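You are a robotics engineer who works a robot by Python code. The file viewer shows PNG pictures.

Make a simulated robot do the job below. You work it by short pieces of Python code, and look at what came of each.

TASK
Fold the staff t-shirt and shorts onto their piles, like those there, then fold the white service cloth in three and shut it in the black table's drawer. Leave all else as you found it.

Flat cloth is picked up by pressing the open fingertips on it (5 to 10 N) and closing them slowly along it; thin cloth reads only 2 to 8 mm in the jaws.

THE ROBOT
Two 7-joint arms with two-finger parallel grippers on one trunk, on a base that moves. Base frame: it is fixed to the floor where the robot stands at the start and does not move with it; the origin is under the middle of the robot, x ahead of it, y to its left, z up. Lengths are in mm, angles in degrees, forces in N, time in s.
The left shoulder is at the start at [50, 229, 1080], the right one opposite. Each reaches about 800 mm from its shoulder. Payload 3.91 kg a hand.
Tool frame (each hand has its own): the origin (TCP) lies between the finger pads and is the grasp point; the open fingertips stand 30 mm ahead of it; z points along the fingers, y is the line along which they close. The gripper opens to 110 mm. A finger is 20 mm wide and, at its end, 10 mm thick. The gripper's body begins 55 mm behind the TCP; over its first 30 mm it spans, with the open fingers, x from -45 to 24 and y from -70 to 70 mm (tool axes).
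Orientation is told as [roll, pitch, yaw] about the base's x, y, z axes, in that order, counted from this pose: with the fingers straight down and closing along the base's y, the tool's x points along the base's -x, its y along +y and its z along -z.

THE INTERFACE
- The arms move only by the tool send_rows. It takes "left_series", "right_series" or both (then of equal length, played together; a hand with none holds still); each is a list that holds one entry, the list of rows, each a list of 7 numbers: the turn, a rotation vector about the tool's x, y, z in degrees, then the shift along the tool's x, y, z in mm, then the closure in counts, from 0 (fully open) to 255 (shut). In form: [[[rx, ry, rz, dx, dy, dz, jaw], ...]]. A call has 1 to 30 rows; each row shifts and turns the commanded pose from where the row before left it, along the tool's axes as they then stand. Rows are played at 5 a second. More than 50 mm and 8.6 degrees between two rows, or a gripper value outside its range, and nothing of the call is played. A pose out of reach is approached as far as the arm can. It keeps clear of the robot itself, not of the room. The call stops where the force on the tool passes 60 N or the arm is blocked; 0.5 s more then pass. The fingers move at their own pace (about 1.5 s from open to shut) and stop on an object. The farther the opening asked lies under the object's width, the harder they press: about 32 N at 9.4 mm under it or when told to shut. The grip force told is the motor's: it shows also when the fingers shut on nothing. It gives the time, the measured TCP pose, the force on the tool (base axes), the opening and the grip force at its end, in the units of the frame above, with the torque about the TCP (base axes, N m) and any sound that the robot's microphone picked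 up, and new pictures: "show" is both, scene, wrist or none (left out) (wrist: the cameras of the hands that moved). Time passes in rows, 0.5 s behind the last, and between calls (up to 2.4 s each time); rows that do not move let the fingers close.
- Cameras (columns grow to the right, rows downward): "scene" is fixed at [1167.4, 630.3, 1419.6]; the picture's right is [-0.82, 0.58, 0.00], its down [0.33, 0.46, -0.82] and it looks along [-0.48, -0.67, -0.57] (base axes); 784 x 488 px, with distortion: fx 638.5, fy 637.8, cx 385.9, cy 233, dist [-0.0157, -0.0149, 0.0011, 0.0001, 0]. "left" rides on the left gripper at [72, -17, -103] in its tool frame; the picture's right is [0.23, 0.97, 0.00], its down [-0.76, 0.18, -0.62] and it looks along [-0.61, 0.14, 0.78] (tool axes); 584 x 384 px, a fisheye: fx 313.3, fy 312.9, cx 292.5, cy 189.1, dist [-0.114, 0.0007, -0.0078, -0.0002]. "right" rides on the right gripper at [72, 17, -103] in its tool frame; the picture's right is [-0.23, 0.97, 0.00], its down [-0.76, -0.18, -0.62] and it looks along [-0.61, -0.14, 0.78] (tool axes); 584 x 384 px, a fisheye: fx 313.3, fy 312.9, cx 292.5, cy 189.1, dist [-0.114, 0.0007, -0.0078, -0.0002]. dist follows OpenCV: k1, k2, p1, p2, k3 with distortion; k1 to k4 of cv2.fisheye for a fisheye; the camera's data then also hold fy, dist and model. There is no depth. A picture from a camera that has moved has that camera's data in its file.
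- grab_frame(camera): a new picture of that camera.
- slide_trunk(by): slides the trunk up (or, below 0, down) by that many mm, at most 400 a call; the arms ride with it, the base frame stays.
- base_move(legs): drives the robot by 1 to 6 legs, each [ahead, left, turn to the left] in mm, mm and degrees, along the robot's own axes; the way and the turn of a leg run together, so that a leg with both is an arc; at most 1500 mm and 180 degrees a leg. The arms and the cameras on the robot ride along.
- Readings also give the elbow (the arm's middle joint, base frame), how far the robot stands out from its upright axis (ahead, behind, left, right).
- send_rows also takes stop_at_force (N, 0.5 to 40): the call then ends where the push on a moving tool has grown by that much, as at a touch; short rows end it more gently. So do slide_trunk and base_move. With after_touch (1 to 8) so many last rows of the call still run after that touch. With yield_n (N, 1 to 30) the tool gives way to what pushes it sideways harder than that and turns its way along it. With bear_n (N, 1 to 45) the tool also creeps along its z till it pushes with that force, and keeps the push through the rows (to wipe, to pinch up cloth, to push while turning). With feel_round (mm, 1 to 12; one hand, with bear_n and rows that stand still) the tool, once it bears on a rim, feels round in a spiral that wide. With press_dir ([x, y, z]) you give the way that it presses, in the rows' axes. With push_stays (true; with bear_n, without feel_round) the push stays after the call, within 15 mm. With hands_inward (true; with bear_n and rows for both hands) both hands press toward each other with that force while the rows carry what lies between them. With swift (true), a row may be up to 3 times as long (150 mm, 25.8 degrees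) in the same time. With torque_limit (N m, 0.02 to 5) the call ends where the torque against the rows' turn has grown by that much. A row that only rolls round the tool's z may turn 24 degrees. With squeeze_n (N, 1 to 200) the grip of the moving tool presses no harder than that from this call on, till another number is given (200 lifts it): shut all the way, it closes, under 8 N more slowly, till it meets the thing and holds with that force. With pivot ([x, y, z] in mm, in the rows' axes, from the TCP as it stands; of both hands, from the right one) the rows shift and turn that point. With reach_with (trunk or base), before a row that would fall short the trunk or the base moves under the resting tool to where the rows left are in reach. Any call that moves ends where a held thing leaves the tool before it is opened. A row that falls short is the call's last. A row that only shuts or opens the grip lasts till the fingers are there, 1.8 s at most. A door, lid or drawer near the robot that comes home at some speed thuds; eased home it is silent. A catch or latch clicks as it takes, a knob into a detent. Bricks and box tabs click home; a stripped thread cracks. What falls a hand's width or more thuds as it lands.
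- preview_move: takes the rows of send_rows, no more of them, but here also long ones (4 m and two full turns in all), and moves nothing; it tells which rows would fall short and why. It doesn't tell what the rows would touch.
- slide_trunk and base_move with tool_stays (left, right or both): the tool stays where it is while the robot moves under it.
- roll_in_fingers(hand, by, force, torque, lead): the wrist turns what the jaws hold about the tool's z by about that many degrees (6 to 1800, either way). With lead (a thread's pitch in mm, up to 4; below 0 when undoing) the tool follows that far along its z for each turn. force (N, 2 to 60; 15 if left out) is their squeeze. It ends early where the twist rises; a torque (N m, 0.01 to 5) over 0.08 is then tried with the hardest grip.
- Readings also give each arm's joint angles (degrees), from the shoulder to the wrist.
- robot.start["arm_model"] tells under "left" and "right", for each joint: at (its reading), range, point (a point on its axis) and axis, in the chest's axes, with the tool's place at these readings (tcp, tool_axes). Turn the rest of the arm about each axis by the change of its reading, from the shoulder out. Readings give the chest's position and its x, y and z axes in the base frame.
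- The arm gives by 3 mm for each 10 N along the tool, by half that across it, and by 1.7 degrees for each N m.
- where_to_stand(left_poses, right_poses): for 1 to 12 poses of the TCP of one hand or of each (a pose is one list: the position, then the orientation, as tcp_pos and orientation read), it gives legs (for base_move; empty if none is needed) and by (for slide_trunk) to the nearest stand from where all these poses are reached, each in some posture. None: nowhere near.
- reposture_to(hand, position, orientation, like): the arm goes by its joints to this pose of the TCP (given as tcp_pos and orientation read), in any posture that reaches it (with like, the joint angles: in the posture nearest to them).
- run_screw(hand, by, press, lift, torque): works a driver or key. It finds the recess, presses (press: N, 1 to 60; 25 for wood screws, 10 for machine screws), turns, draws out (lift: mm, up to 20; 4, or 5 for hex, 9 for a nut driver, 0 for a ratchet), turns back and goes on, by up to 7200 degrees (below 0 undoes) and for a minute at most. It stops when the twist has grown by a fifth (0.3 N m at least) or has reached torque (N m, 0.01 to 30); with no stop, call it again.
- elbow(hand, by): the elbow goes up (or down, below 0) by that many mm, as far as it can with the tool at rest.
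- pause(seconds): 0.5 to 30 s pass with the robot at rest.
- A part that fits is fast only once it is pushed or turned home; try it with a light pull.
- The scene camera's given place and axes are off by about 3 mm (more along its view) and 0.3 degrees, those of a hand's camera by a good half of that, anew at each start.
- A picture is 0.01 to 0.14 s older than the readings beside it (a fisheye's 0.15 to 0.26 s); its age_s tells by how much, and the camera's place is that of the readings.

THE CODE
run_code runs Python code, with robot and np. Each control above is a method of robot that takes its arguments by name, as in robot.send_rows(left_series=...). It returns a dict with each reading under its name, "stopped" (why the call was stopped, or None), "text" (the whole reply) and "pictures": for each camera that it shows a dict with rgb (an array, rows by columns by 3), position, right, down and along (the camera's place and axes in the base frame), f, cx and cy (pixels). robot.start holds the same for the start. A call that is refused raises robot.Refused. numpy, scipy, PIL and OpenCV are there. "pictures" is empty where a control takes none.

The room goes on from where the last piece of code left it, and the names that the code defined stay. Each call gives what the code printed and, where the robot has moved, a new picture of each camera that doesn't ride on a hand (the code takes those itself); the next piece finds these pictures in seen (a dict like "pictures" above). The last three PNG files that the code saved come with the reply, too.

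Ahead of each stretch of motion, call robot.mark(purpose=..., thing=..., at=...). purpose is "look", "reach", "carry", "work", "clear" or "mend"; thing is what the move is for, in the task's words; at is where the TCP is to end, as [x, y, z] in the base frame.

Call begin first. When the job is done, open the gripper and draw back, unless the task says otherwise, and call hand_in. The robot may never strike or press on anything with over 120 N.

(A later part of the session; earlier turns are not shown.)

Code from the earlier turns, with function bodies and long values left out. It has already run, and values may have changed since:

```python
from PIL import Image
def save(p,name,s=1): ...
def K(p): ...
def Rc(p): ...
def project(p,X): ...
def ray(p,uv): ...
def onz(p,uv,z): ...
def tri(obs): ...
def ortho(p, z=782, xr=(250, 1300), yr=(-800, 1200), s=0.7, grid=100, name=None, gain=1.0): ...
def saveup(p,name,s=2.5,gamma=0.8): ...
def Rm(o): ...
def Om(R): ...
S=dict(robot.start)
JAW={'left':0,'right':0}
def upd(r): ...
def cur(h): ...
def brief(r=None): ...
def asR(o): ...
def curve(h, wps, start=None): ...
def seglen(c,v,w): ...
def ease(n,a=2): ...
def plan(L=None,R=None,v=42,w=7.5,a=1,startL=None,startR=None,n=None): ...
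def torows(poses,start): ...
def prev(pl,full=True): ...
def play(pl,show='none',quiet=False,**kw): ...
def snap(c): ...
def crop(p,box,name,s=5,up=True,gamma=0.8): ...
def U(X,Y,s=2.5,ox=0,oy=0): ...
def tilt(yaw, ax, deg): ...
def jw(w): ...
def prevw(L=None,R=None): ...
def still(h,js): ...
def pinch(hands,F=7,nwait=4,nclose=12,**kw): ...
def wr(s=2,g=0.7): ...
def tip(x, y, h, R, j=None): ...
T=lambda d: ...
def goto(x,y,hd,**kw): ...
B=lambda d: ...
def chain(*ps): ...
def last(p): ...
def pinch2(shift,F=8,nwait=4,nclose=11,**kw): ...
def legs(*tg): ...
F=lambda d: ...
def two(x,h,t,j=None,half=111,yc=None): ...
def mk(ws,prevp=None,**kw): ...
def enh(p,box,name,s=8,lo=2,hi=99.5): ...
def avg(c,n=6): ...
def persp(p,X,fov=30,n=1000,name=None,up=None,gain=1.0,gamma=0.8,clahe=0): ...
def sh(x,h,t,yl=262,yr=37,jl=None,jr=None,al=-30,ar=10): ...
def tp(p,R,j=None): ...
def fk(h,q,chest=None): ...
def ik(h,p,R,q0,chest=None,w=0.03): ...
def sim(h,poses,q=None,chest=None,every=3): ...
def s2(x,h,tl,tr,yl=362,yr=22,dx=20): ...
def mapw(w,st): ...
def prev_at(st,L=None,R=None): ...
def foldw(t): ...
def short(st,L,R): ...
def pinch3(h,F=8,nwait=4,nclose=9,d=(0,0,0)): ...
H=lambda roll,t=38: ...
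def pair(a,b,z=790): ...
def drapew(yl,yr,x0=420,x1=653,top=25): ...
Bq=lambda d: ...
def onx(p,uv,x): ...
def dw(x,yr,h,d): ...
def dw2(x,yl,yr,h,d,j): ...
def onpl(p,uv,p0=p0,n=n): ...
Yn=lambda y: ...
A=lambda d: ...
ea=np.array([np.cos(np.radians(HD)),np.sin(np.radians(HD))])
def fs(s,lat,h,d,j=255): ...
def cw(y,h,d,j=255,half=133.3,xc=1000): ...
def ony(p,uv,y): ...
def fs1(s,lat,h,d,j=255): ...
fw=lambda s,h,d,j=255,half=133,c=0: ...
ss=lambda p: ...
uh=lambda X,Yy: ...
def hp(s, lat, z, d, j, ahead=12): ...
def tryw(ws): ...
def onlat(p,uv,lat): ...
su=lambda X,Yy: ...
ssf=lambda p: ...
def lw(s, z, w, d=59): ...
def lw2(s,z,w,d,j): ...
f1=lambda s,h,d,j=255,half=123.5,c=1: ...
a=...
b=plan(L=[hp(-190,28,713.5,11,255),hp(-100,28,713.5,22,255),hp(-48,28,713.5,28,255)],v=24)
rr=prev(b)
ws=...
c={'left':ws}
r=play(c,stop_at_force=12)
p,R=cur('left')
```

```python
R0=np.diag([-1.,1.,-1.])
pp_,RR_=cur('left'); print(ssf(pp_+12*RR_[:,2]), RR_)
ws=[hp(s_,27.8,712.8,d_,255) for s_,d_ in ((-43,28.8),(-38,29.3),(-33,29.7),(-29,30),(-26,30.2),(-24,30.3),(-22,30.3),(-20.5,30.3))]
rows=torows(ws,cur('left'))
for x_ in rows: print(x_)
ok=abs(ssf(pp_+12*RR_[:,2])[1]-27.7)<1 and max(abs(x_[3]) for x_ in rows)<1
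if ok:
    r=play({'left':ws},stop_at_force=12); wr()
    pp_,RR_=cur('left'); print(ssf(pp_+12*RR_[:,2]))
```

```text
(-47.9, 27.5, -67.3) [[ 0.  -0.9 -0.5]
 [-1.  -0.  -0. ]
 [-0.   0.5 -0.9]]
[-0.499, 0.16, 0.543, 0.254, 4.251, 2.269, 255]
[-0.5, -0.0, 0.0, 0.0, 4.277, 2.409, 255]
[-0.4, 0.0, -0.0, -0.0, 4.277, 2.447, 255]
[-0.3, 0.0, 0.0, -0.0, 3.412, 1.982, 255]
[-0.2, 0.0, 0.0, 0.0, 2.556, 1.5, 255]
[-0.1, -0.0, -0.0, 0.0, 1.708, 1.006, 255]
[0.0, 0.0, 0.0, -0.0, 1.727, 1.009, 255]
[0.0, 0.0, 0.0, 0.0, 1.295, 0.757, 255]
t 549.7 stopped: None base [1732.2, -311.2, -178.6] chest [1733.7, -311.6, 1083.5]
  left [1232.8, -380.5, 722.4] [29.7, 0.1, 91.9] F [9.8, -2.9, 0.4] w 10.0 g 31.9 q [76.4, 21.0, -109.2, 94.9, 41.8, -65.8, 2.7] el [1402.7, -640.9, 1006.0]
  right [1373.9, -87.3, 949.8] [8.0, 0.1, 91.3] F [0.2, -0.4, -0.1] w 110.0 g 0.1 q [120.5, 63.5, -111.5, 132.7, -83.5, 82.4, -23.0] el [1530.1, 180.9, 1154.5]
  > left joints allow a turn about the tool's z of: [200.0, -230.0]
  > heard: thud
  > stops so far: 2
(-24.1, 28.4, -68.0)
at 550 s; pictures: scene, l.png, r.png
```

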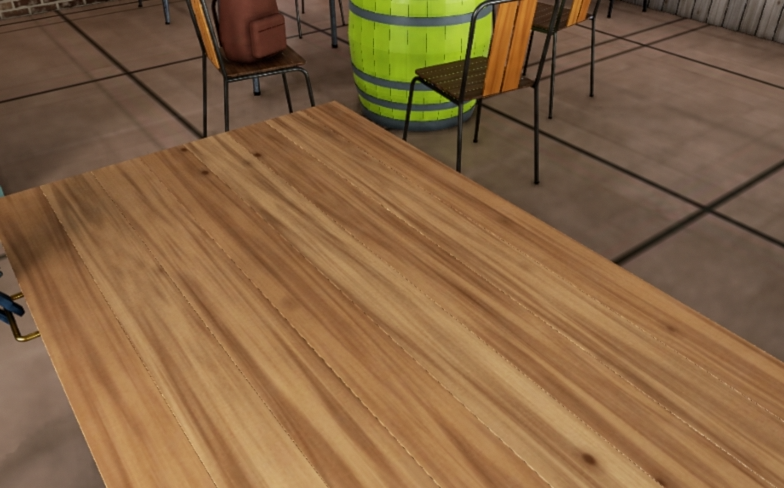

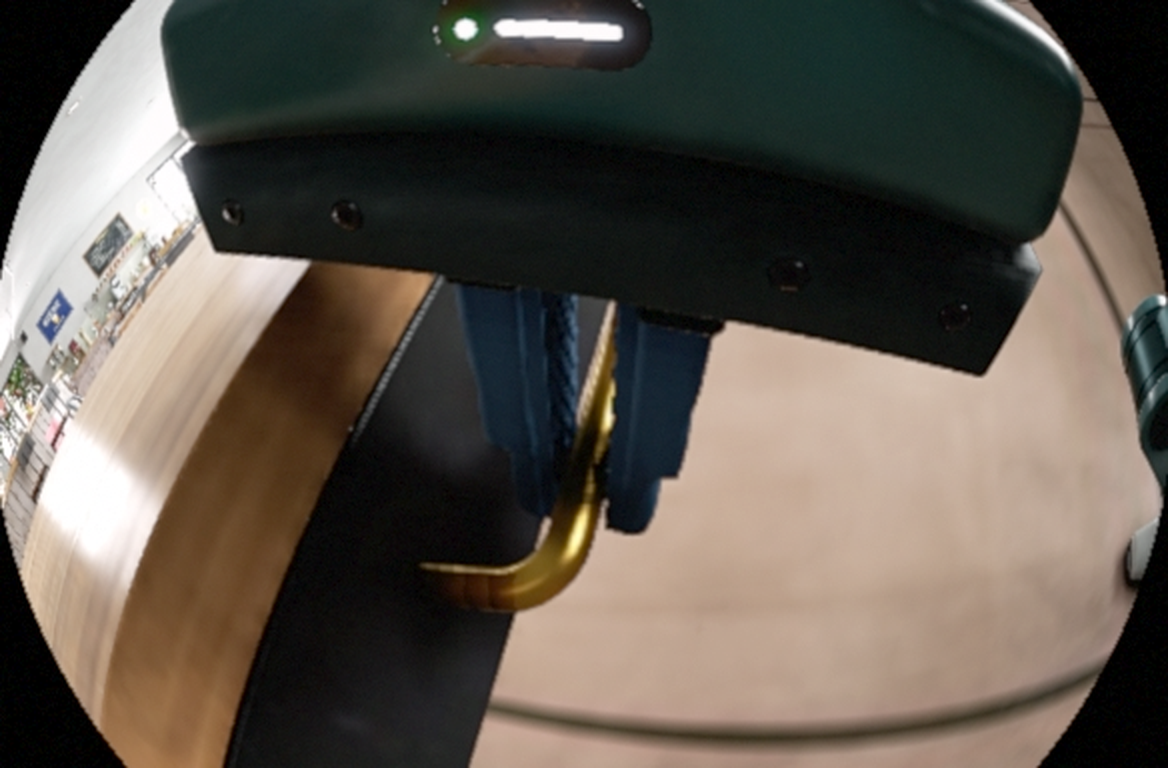

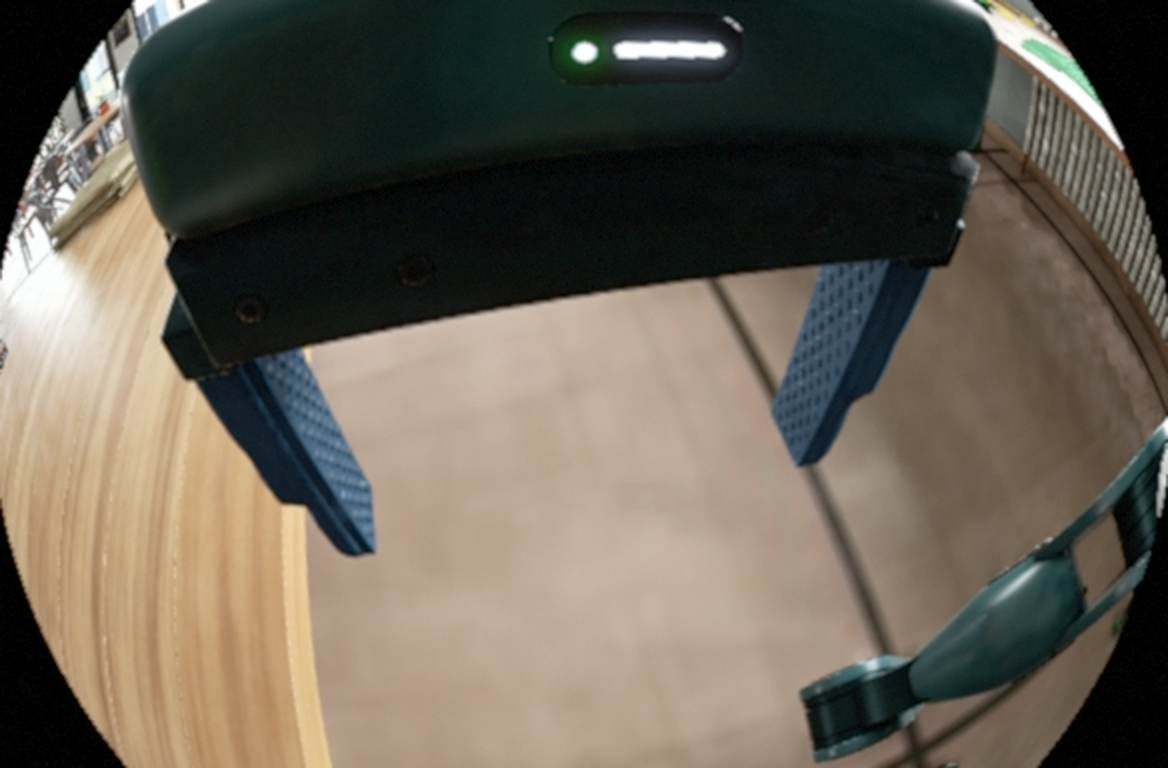

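```python
pp_,RR_=cur('left')
d_=RR_.T@np.array([*(-2.0*ea),0.])
out=plan(L=[hp(-47,28,749,30,jw(26)),hp(-75,40,790,27,jw(40)),hp(-135,110,880,15,jw(90)),hp(-165,170,925,8,0)],startL=(pp_,RR_,jw(24)),v=36)
for w_ in out['left']: print(ssf(w_[0]+30*w_[1][:,2]),round(w_[2]))
rr=prev(out)
if 'every row' in rr['text']:
    robot.mark(purpose='clear',thing="the black table's drawer",at=[float(x_) for x_ in out['left'][-1][0]])
    r=upd(robot.send_rows(left_series=[[[0,0,0,float(d_[0]),float(d_[1]),float(d_[2]),int(jw(24))],[0,0,0,0,0,0,int(jw(24))]]])); JAW['left']=int(jw(24)); brief(r)
    pp_,RR_=cur('left'); print(ssf(pp_+12*RR_[:,2]))
    if S['left_gripper_width']>18:
        out=plan(L=[hp(-47,28,749,30,jw(26)),hp(-75,40,790,27,jw(40)),hp(-135,110,880,15,jw(90)),hp(-165,170,925,8,0)],v=36)
        r=play(out); wr()
```

```text
(-24.0, 27.9, -69.1) 198
(-42.0, 28.4, -40.9) 190
(-61.3, 36.7, -13.9) 169
(-79.3, 48.7, 11.2) 141
(-96.7, 65.7, 35.4) 111
(-113.1, 86.0, 58.6) 80
(-128.6, 107.5, 80.3) 50
(-143.0, 130.4, 100.2) 29
(-156.2, 156.3, 118.6) 10
(-162.5, 170.0, 127.2) 0
every row is in reach
t 550.5 stopped: None base [1732.1, -311.1, -178.6] chest [1733.0, -311.4, 1083.5]
  left [1232.3, -379.5, 723.1] [30.1, 0.0, 91.3] F [0.2, 1.3, -0.5] w 24.7 g 0.0 q [76.4, 21.2, -109.3, 95.2, 41.2, -65.6, 2.6] el [1402.7, -640.9, 1006.0]
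  right [1372.6, -87.6, 949.8] [8.0, 0.2, 91.3] F [-0.2, -0.7, -0.3] w 110.0 g 0.1 q [120.5, 63.5, -111.5, 132.7, -83.5, 82.4, -23.0] el [1530.1, 180.9, 1154.5]
  > left joints allow a turn about the tool's z of: [200.0, -230.0]
  > stops so far: 2
(-23.6, 27.3, -67.3)
t 552.9 stopped: None base [1732.1, -311.1, -178.6] chest [1733.0, -311.4, 1083.2]
  left [1373.6, -518.6, 936.2] [8.0, 0.2, 91.7] F [0.7, -0.4, 0.1] w 109.9 g 0.1 q [101.3, 57.3, -93.2, 130.5, 91.0, -88.8, -16.6] el [1514.3, -796.2, 1118.1]
  right [1372.6, -87.6, 949.8] [8.0, 0.2, 91.3] F [0.2, -0.1, 0.1] w 110.0 g 0.1 q [120.5, 63.6, -111.5, 132.7, -83.4, 82.4, -23.1] el [1535.2, 185.7, 1155.2]
  > left joints allow a turn about the tool's z of: [150.0, -190.0]
  > stops so far: 2
at 553 s; pictures: scene, l.png, r.png
```

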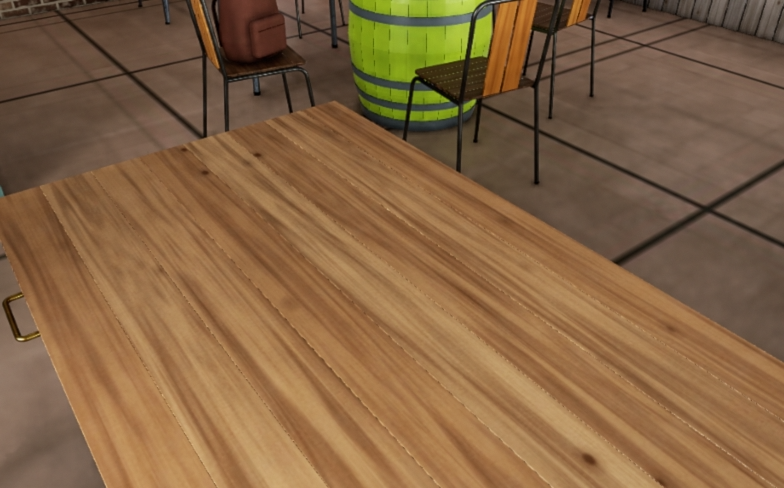

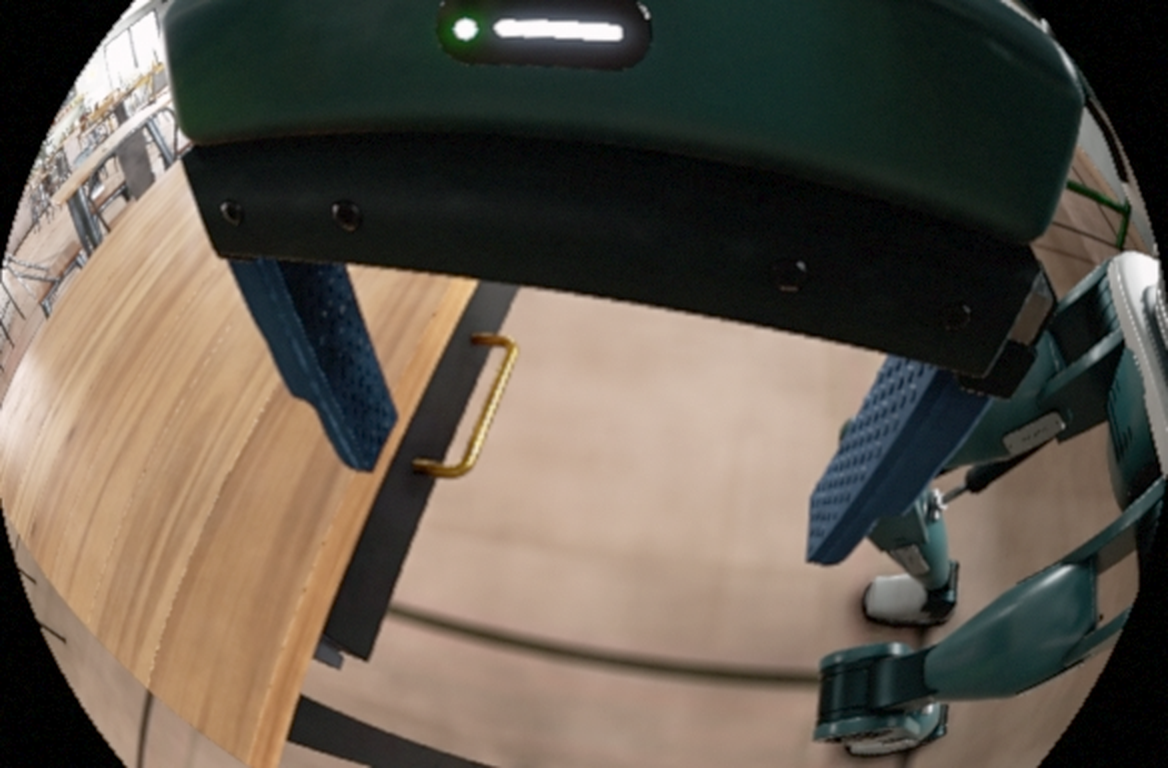

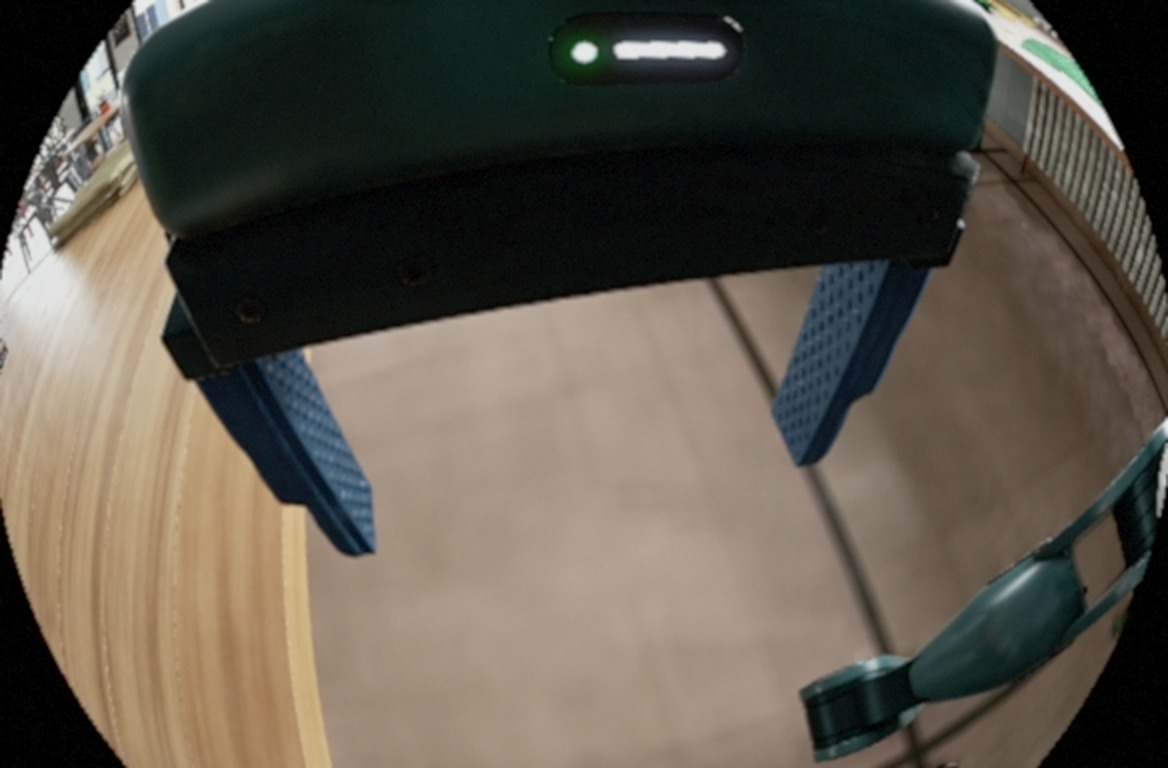

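```python
a0=robot.start['pictures']['scene']['rgb']; a1=avg('scene',4)['rgb']
im=np.vstack([a0,a1]); Image.fromarray(im).resize((1176,1464),Image.LANCZOS).save('cmp.png')
cr=np.hstack([a0[270:370,0:80],a1[270:370,0:80]]); Image.fromarray(cr).resize((1280,800),Image.LANCZOS).save('cmp2.png')
pr=avg('right',6); x_=(255*(pr['rgb'][::-1,::-1]/255.)**1.0).astype(np.uint8)[30:170,0:120]
Image.fromarray(x_).resize((840,980),Image.LANCZOS).save('cmp3.png')
```

```text
at 553 s; pictures: cmp.png, cmp2.png, cmp3.png
```

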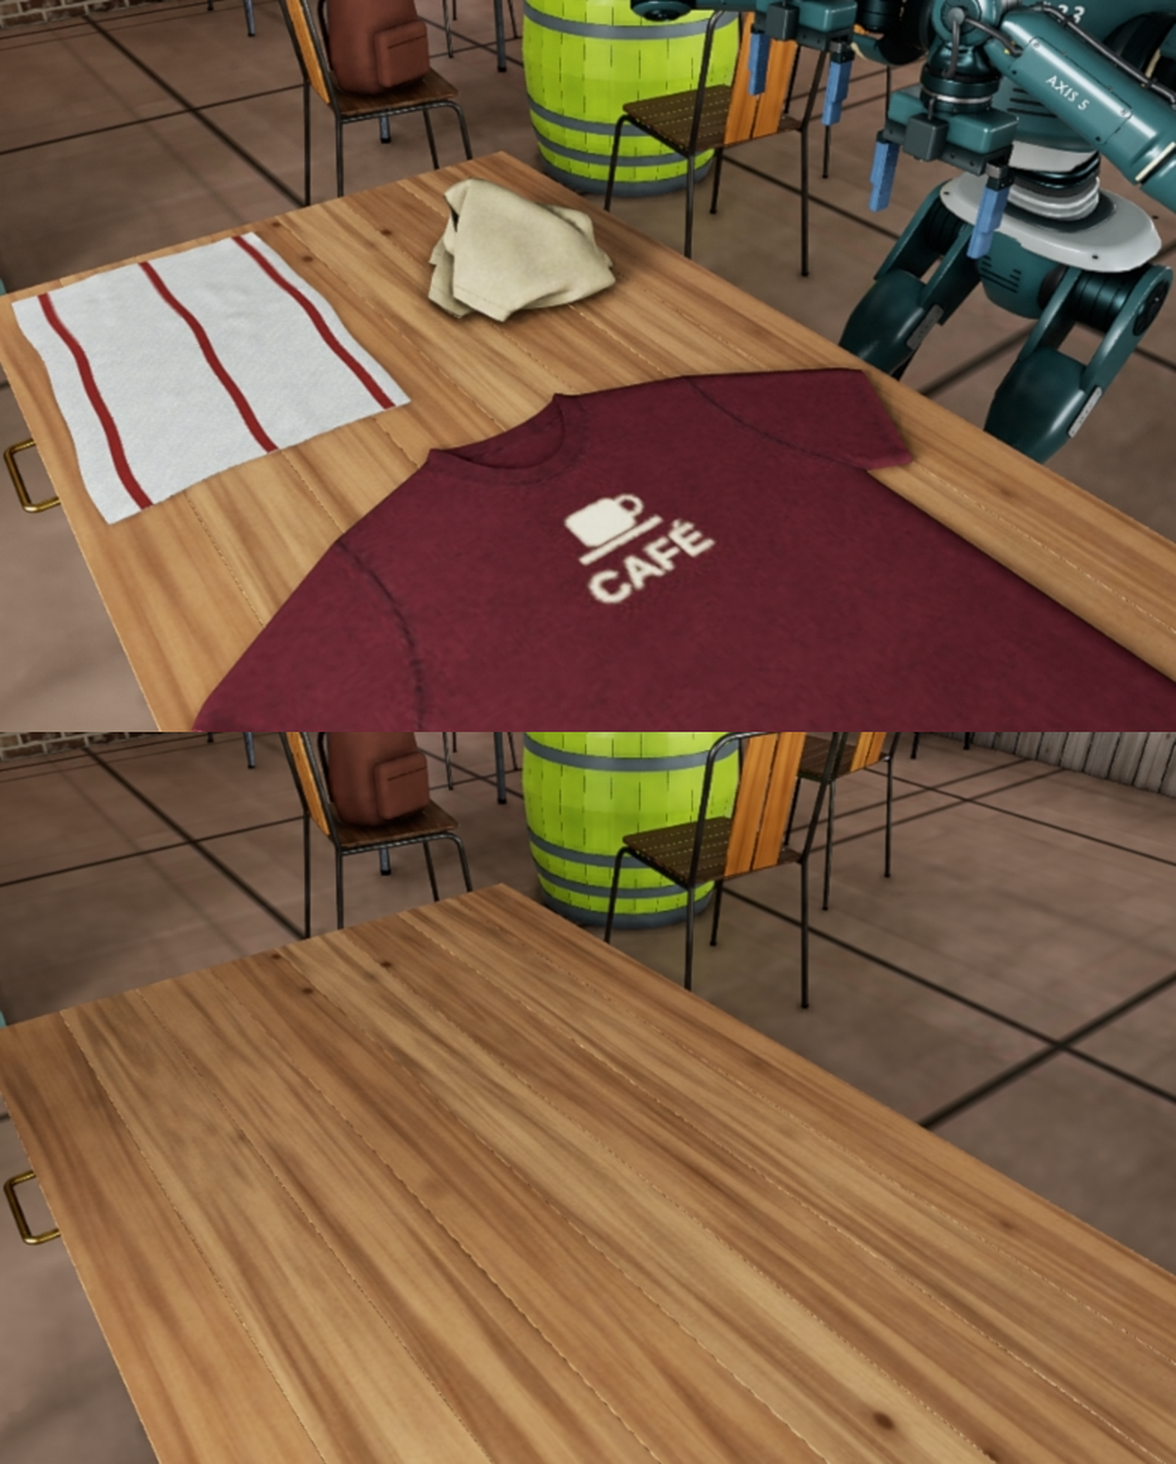

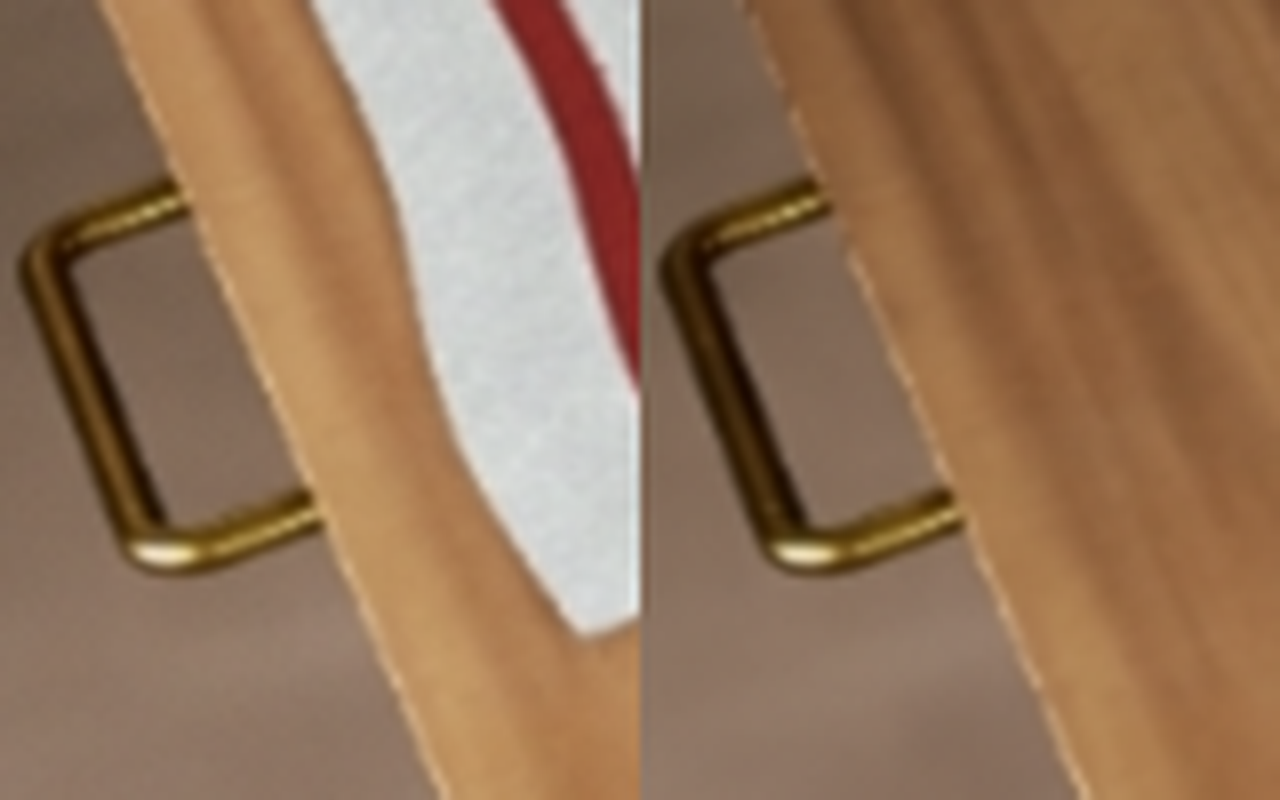

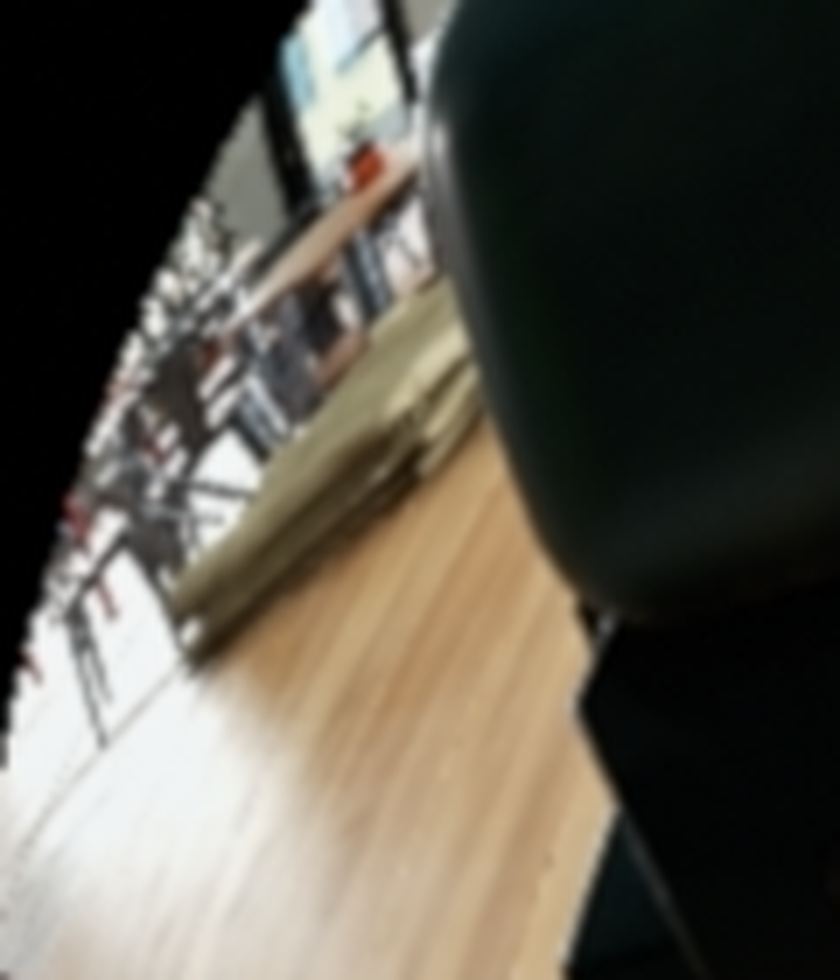

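Request:
hand_in()

```text
Handed in.
```

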